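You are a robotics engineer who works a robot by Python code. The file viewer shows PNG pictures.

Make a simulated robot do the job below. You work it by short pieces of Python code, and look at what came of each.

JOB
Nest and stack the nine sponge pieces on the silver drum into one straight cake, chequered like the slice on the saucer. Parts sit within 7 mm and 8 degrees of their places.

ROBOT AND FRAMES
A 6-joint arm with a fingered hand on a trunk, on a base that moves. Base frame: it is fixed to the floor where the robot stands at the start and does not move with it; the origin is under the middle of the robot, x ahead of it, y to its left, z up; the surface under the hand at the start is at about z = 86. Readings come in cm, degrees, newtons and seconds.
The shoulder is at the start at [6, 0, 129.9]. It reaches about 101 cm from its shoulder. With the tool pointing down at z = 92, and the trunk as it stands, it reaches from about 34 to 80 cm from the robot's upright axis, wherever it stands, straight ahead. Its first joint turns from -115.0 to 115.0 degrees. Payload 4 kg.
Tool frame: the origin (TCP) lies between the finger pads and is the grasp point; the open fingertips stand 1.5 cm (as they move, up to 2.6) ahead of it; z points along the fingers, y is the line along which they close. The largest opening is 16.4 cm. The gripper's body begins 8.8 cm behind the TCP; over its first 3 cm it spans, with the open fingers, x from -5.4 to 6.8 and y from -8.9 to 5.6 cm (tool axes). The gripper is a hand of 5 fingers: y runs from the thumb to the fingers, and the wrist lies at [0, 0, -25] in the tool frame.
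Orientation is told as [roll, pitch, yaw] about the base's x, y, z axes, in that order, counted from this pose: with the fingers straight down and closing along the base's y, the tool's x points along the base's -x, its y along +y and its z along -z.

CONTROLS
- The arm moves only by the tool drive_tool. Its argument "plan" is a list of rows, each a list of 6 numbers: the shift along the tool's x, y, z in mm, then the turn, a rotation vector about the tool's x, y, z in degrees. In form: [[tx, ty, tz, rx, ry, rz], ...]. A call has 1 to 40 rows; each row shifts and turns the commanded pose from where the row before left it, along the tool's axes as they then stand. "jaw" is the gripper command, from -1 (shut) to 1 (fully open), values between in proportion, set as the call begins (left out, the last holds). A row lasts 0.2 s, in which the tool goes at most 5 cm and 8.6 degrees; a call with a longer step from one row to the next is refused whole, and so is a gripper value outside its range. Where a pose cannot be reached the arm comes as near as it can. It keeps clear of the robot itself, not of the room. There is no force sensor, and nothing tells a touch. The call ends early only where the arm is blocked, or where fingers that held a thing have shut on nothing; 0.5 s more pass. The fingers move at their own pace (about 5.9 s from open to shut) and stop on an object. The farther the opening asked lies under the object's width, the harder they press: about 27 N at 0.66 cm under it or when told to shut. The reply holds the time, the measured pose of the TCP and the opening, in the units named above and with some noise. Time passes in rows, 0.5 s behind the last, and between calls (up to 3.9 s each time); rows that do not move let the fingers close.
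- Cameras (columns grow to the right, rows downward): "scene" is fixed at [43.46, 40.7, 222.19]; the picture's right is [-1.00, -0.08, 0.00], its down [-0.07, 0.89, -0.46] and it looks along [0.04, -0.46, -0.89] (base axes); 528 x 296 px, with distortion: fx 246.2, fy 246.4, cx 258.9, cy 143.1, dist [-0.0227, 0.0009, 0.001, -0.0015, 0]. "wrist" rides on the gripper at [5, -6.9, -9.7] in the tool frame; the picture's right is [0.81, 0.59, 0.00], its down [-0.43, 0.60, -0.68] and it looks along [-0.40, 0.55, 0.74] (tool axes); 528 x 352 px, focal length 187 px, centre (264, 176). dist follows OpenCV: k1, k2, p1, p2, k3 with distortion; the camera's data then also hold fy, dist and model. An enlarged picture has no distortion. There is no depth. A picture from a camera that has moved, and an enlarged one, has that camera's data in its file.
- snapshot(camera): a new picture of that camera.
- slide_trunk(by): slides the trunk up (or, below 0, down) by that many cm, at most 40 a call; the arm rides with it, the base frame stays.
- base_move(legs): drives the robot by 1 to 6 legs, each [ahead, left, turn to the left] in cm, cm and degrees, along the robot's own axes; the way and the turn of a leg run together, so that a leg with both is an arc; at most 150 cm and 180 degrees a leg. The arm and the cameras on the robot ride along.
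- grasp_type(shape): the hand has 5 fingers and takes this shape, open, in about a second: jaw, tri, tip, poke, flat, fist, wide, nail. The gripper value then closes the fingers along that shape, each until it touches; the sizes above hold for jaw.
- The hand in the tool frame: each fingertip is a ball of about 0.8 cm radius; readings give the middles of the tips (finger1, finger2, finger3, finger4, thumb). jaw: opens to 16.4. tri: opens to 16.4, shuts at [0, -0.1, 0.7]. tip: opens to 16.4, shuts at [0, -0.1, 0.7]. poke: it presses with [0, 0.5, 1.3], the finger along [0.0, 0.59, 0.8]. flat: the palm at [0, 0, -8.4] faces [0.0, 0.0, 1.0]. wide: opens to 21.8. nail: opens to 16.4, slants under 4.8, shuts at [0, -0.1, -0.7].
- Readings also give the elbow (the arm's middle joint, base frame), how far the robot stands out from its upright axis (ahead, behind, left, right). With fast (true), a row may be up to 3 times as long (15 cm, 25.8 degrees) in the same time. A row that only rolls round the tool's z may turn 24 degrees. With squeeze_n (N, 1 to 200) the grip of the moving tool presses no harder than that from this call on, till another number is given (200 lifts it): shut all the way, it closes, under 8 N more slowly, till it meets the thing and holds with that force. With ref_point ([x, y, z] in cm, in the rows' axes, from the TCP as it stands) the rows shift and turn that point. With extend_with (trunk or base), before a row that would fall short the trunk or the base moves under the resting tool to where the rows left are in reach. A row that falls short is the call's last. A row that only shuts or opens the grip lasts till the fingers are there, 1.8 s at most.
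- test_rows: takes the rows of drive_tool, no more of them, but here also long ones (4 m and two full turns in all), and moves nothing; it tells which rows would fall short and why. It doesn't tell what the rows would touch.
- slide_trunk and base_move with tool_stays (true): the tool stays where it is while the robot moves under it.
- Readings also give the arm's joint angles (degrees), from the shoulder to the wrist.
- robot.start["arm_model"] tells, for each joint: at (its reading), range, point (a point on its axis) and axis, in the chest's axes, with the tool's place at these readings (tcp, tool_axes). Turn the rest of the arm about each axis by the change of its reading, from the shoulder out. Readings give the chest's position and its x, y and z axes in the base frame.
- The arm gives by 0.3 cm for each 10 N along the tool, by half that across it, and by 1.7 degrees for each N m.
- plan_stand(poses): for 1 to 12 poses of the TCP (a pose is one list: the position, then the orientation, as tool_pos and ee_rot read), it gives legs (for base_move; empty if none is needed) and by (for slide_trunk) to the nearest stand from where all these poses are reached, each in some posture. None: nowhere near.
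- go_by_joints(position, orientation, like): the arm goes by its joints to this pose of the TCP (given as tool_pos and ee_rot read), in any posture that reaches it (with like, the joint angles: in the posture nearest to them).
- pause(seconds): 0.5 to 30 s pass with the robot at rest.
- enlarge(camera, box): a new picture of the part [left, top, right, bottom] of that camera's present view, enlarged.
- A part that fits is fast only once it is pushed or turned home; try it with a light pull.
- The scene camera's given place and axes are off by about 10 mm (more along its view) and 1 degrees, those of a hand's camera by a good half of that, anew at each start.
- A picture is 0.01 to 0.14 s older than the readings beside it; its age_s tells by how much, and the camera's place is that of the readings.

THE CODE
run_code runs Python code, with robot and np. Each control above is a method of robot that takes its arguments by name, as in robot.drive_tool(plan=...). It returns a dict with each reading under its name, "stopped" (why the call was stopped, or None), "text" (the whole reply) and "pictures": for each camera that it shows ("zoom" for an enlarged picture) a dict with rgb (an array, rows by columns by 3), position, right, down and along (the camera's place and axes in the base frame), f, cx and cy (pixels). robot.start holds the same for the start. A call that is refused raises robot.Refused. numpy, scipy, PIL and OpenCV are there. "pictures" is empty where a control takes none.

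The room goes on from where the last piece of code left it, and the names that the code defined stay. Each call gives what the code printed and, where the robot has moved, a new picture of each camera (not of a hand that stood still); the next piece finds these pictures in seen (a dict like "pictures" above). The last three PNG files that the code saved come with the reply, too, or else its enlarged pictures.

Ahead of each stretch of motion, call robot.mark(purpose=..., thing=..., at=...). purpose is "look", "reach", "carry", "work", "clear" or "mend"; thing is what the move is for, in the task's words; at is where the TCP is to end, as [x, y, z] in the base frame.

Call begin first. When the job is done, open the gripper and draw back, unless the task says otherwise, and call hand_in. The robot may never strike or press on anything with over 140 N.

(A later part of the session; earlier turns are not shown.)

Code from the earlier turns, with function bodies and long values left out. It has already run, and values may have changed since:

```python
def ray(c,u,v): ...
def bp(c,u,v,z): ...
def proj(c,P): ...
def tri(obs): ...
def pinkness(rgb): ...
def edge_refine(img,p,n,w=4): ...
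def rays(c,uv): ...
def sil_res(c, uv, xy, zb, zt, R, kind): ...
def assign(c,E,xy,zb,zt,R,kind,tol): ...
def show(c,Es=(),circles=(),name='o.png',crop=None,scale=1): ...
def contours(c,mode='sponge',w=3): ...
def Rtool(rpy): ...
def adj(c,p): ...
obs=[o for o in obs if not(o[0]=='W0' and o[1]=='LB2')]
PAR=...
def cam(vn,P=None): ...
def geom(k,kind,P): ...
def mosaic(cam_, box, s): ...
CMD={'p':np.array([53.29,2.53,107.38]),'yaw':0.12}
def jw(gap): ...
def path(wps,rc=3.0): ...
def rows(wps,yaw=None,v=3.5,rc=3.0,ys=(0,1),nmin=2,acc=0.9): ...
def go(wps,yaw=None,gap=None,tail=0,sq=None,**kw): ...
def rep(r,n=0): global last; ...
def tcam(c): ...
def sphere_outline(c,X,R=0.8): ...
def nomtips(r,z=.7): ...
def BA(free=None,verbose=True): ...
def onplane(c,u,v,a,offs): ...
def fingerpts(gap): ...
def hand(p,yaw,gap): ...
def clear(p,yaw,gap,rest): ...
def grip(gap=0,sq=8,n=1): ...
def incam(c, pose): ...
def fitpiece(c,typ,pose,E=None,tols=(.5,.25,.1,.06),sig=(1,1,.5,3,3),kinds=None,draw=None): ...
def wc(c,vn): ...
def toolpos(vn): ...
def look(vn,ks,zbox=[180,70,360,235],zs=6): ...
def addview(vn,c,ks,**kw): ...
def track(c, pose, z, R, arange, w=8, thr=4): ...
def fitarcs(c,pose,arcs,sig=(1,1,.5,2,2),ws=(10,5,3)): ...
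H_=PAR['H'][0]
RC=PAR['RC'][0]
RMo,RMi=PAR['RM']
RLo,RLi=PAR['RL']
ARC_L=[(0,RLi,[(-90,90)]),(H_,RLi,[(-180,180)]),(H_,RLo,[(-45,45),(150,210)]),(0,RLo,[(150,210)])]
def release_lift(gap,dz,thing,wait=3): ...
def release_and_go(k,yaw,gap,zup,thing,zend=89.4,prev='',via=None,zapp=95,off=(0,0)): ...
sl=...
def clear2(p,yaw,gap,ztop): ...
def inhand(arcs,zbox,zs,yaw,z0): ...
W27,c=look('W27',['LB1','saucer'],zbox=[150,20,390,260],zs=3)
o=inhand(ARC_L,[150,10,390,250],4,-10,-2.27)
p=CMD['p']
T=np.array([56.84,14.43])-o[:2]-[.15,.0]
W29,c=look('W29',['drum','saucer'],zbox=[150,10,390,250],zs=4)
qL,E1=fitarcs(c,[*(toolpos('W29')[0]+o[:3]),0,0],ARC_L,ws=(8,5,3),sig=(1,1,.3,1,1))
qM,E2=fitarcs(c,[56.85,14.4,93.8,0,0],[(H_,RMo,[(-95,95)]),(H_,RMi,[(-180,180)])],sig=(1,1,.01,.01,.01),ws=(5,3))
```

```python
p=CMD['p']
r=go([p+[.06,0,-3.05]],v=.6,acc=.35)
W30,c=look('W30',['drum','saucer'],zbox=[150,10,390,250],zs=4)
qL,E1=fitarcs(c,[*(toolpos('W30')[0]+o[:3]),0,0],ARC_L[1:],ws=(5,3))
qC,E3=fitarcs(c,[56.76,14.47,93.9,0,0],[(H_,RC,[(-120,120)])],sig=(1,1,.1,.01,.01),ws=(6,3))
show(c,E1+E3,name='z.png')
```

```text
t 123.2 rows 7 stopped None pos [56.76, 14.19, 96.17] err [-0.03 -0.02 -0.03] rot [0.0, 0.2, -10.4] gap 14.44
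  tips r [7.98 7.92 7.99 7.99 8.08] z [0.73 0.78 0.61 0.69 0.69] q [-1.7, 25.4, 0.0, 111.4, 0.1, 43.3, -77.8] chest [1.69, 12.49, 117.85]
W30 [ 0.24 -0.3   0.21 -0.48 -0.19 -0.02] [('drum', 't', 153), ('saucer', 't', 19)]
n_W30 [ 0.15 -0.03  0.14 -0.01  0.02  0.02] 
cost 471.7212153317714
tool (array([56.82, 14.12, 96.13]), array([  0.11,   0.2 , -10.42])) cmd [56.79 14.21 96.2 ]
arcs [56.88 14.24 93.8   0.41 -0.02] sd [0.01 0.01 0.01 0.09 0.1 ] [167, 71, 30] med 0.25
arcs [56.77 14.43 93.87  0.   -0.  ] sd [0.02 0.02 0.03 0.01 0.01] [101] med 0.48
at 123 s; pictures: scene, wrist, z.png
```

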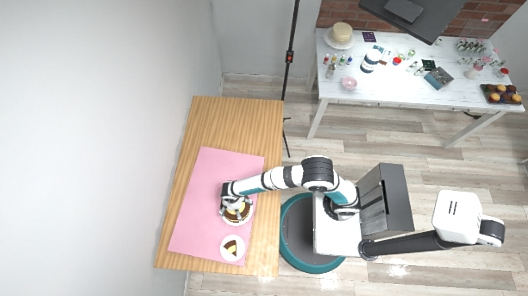

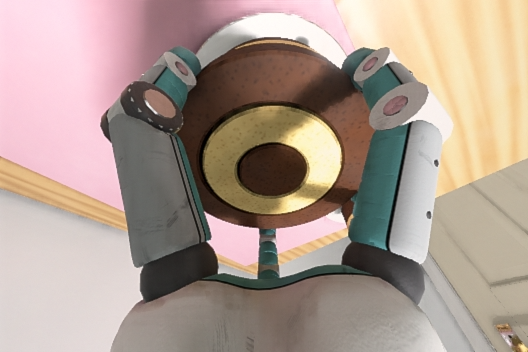

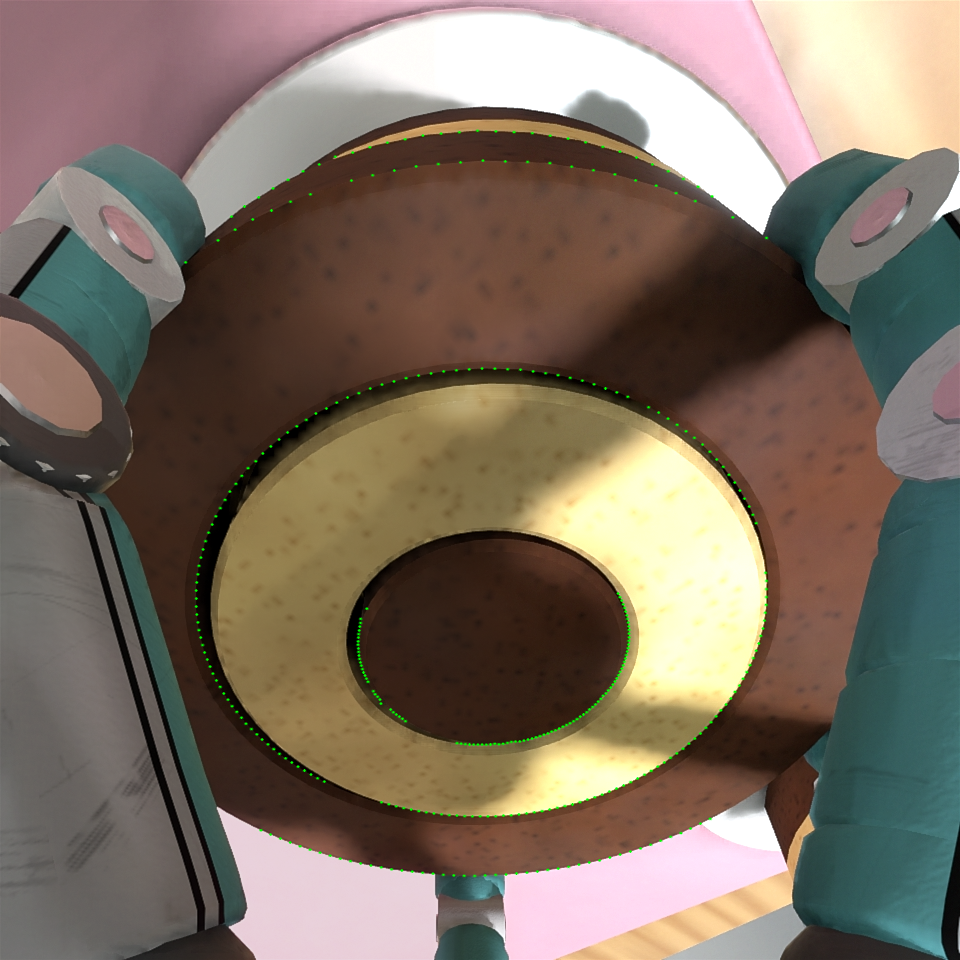

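```python
p=CMD['p'].copy()
robot.mark(purpose='clear',thing='finished cake',at=[52,-4,110])
R,p2,y=rows([p+[0,0,9],[52,-4,110]],v=3.0,rc=4)
print(robot.test_rows(plan=R)['text'][:40])
r=robot.drive_tool(plan=[[0]*6]*4+R,jaw=1.0); CMD['p']=p2; rep(r)
W31,c=look('W31',['drum','saucer'],zbox=[250,100,400,230],zs=6)
S=mosaic('scene',[180,175,280,275],6); cs=adj(S,PAR['S'])
print('scene: top L, M, C, bottom L, drum, saucer')
q,E=fitarcs(cs,[56.88,14.3,93.88,0,0],[(H_,RLo,[(-90,90)]),(H_,RLi,[(90,270)])],sig=(1,1,.01,.01,.01),ws=(4,2))
q,E=fitarcs(cs,[56.85,14.4,93.88,0,0],[(H_,RMo,[(-180,180)])],sig=(1,1,.01,.01,.01),ws=(4,2))
q,E=fitarcs(cs,[56.8,14.45,93.88,0,0],[(H_,RMi,[(-180,180)])],sig=(1,1,.01,.01,.01),ws=(4,2))
q,E=fitarcs(cs,[56.9,14.5,88.3,0,0],[(0,RLo,[(100,260)])],sig=(1,1,.01,.01,.01),ws=(4,2))
q,E=fitarcs(cs,[*PAR['drum'][:3],0,0],[(0,PAR['drum'][3],[(60,300)])],sig=(1,1,.01,.01,.01),ws=(4,2))
q,E=fitarcs(cs,[*PAR['saucer'][:3],0,0],[(0,PAR['saucer'][3],[(0,360)])],sig=(1,1,.01,.01,.01),ws=(4,2))
print(PAR['drum'],PAR['saucer'])
print('wrist layers')
for z in (88.27,91.07,93.87): q,E=fitarcs(c,[56.87,14.45,z,0,0],[(0,RLo,[(120,240)])],sig=(1,1,.001,.01,.01),ws=(8,4))
show(cs,[proj(cs,np.array(sl))],name='z.png',scale=2); show(c,name='o.png')
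```

```text
every row is in reach
fingertips at the 
t 128.9 rows 0 stopped None pos [51.81, -3.7, 110.09] err [-0.19  0.3   0.09] rot [0.0, 0.2, -10.4] gap 16.4
  tips r [8.92 9.   9.01 8.96 8.98] z [0.78 0.67 0.71 0.69 0.73] q [20.2, 10.3, 0.0, 109.6, 0.0, 60.2, -99.7] chest [1.67, 12.51, 117.89]
W31 [ 0.29  0.07  0.02 -0.27 -0.16 -0.36] [('drum', 't', 120)]
n_W31 [ 0.12  0.14  0.02 -0.06  0.05  0.02] 
cost 476.5036736759713
tool (array([ 51.83,  -3.6 , 110.02]), array([  0.11,   0.08, -10.39])) cmd [ 52.  -4. 110.]
scene: top L, M, C, bottom L, drum, saucer
arcs [56.86 14.18 93.88 -0.    0.  ] sd [0.02 0.02 0.01 0.01 0.01] [90, 81] med 0.23
arcs [56.81 14.31 93.88 -0.   -0.  ] sd [0.02 0.02 0.01 0.01 0.01] [180] med 0.25
arcs [56.81 14.33 93.88  0.    0.  ] sd [0.02 0.02 0.01 0.01 0.01] [180] med 0.24
arcs [56.86 14.53 88.3   0.   -0.  ] sd [0.03 0.03 0.01 0.01 0.01] [78] med 0.07
arcs [56.88 14.5  88.21 -0.   -0.  ] sd [0.03 0.03 0.01 0.01 0.01] [114] med 0.25
arcs [56.33 34.21 87.71 -0.   -0.  ] sd [0.02 0.02 0.01 0.01 0.01] [180] med 0.25
[56.88363677 14.53701283 88.21294559  8.90679571] [56.34998422 34.19520067 87.71258358  6.18582968]
wrist layers
arcs [56.85 14.74 88.27  0.   -0.  ] sd [0.02 0.01 0.   0.01 0.01] [60] med 0.11
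arcs [56.78 14.63 91.07 -0.    0.  ] sd [0.02 0.01 0.   0.01 0.01] [60] med 0.03
arcs [56.82 14.38 93.87 -0.   -0.  ] sd [0.02 0.01 0.   0.01 0.01] [60] med 0.01
at 129 s; pictures: scene, wrist, z.png, o.png
```

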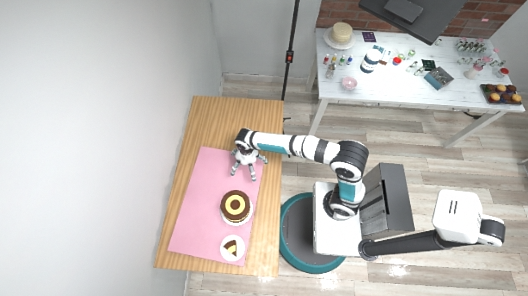

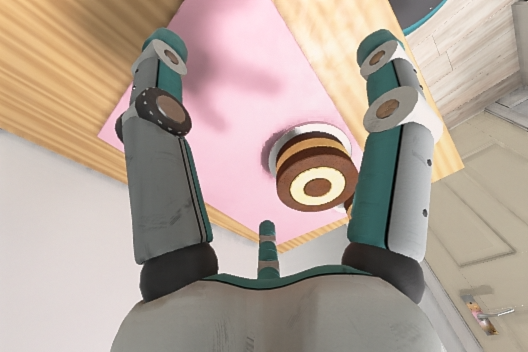

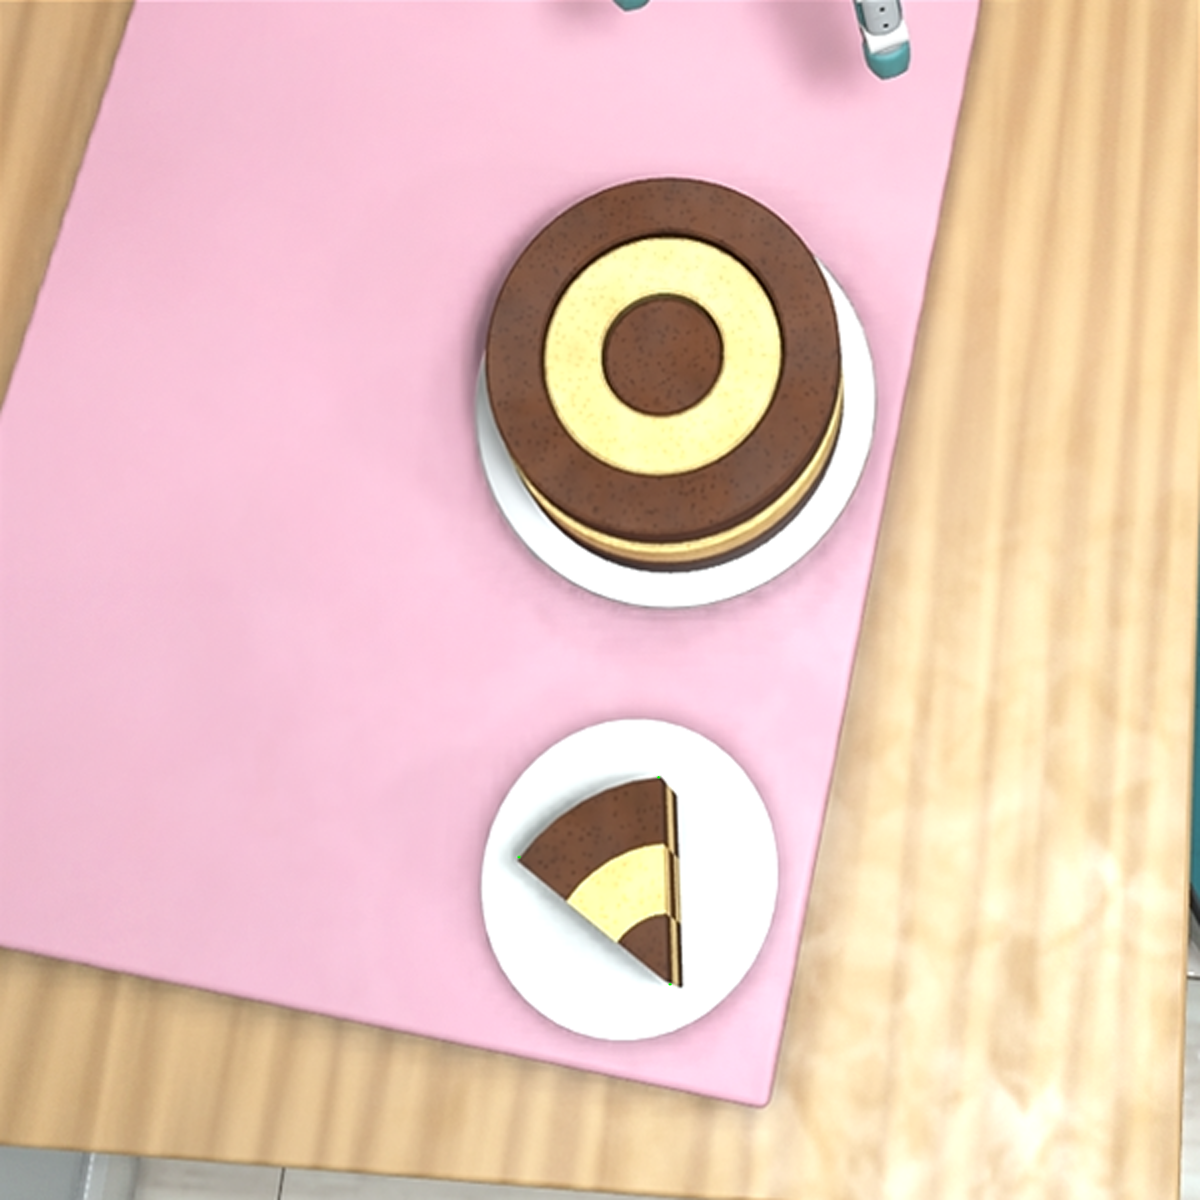

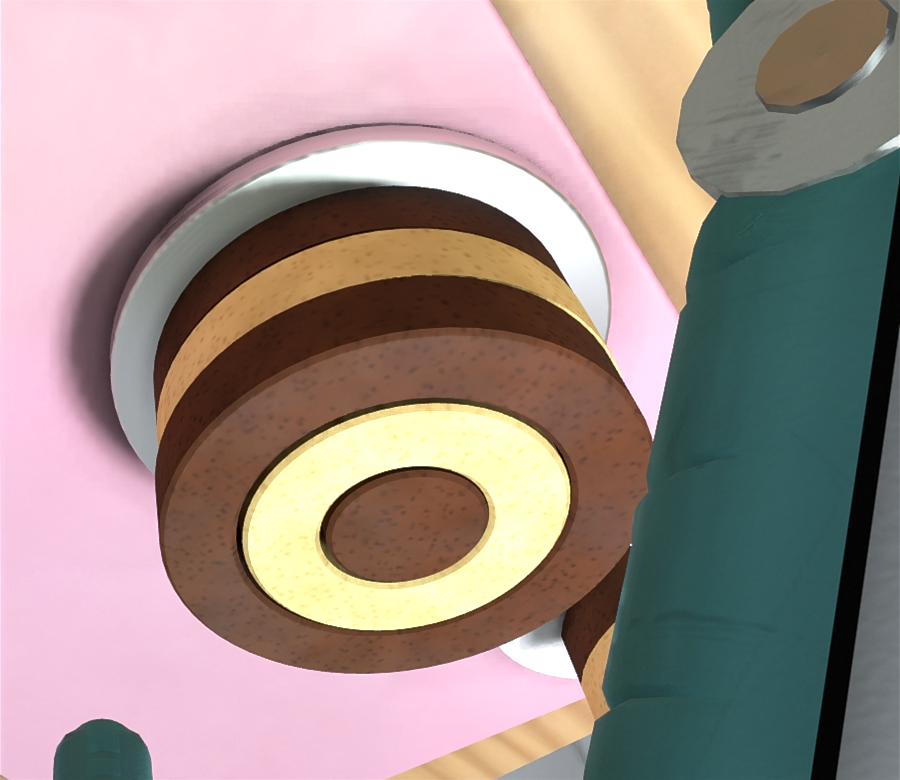

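Request:
hand_in()

```text
Handed in.
```

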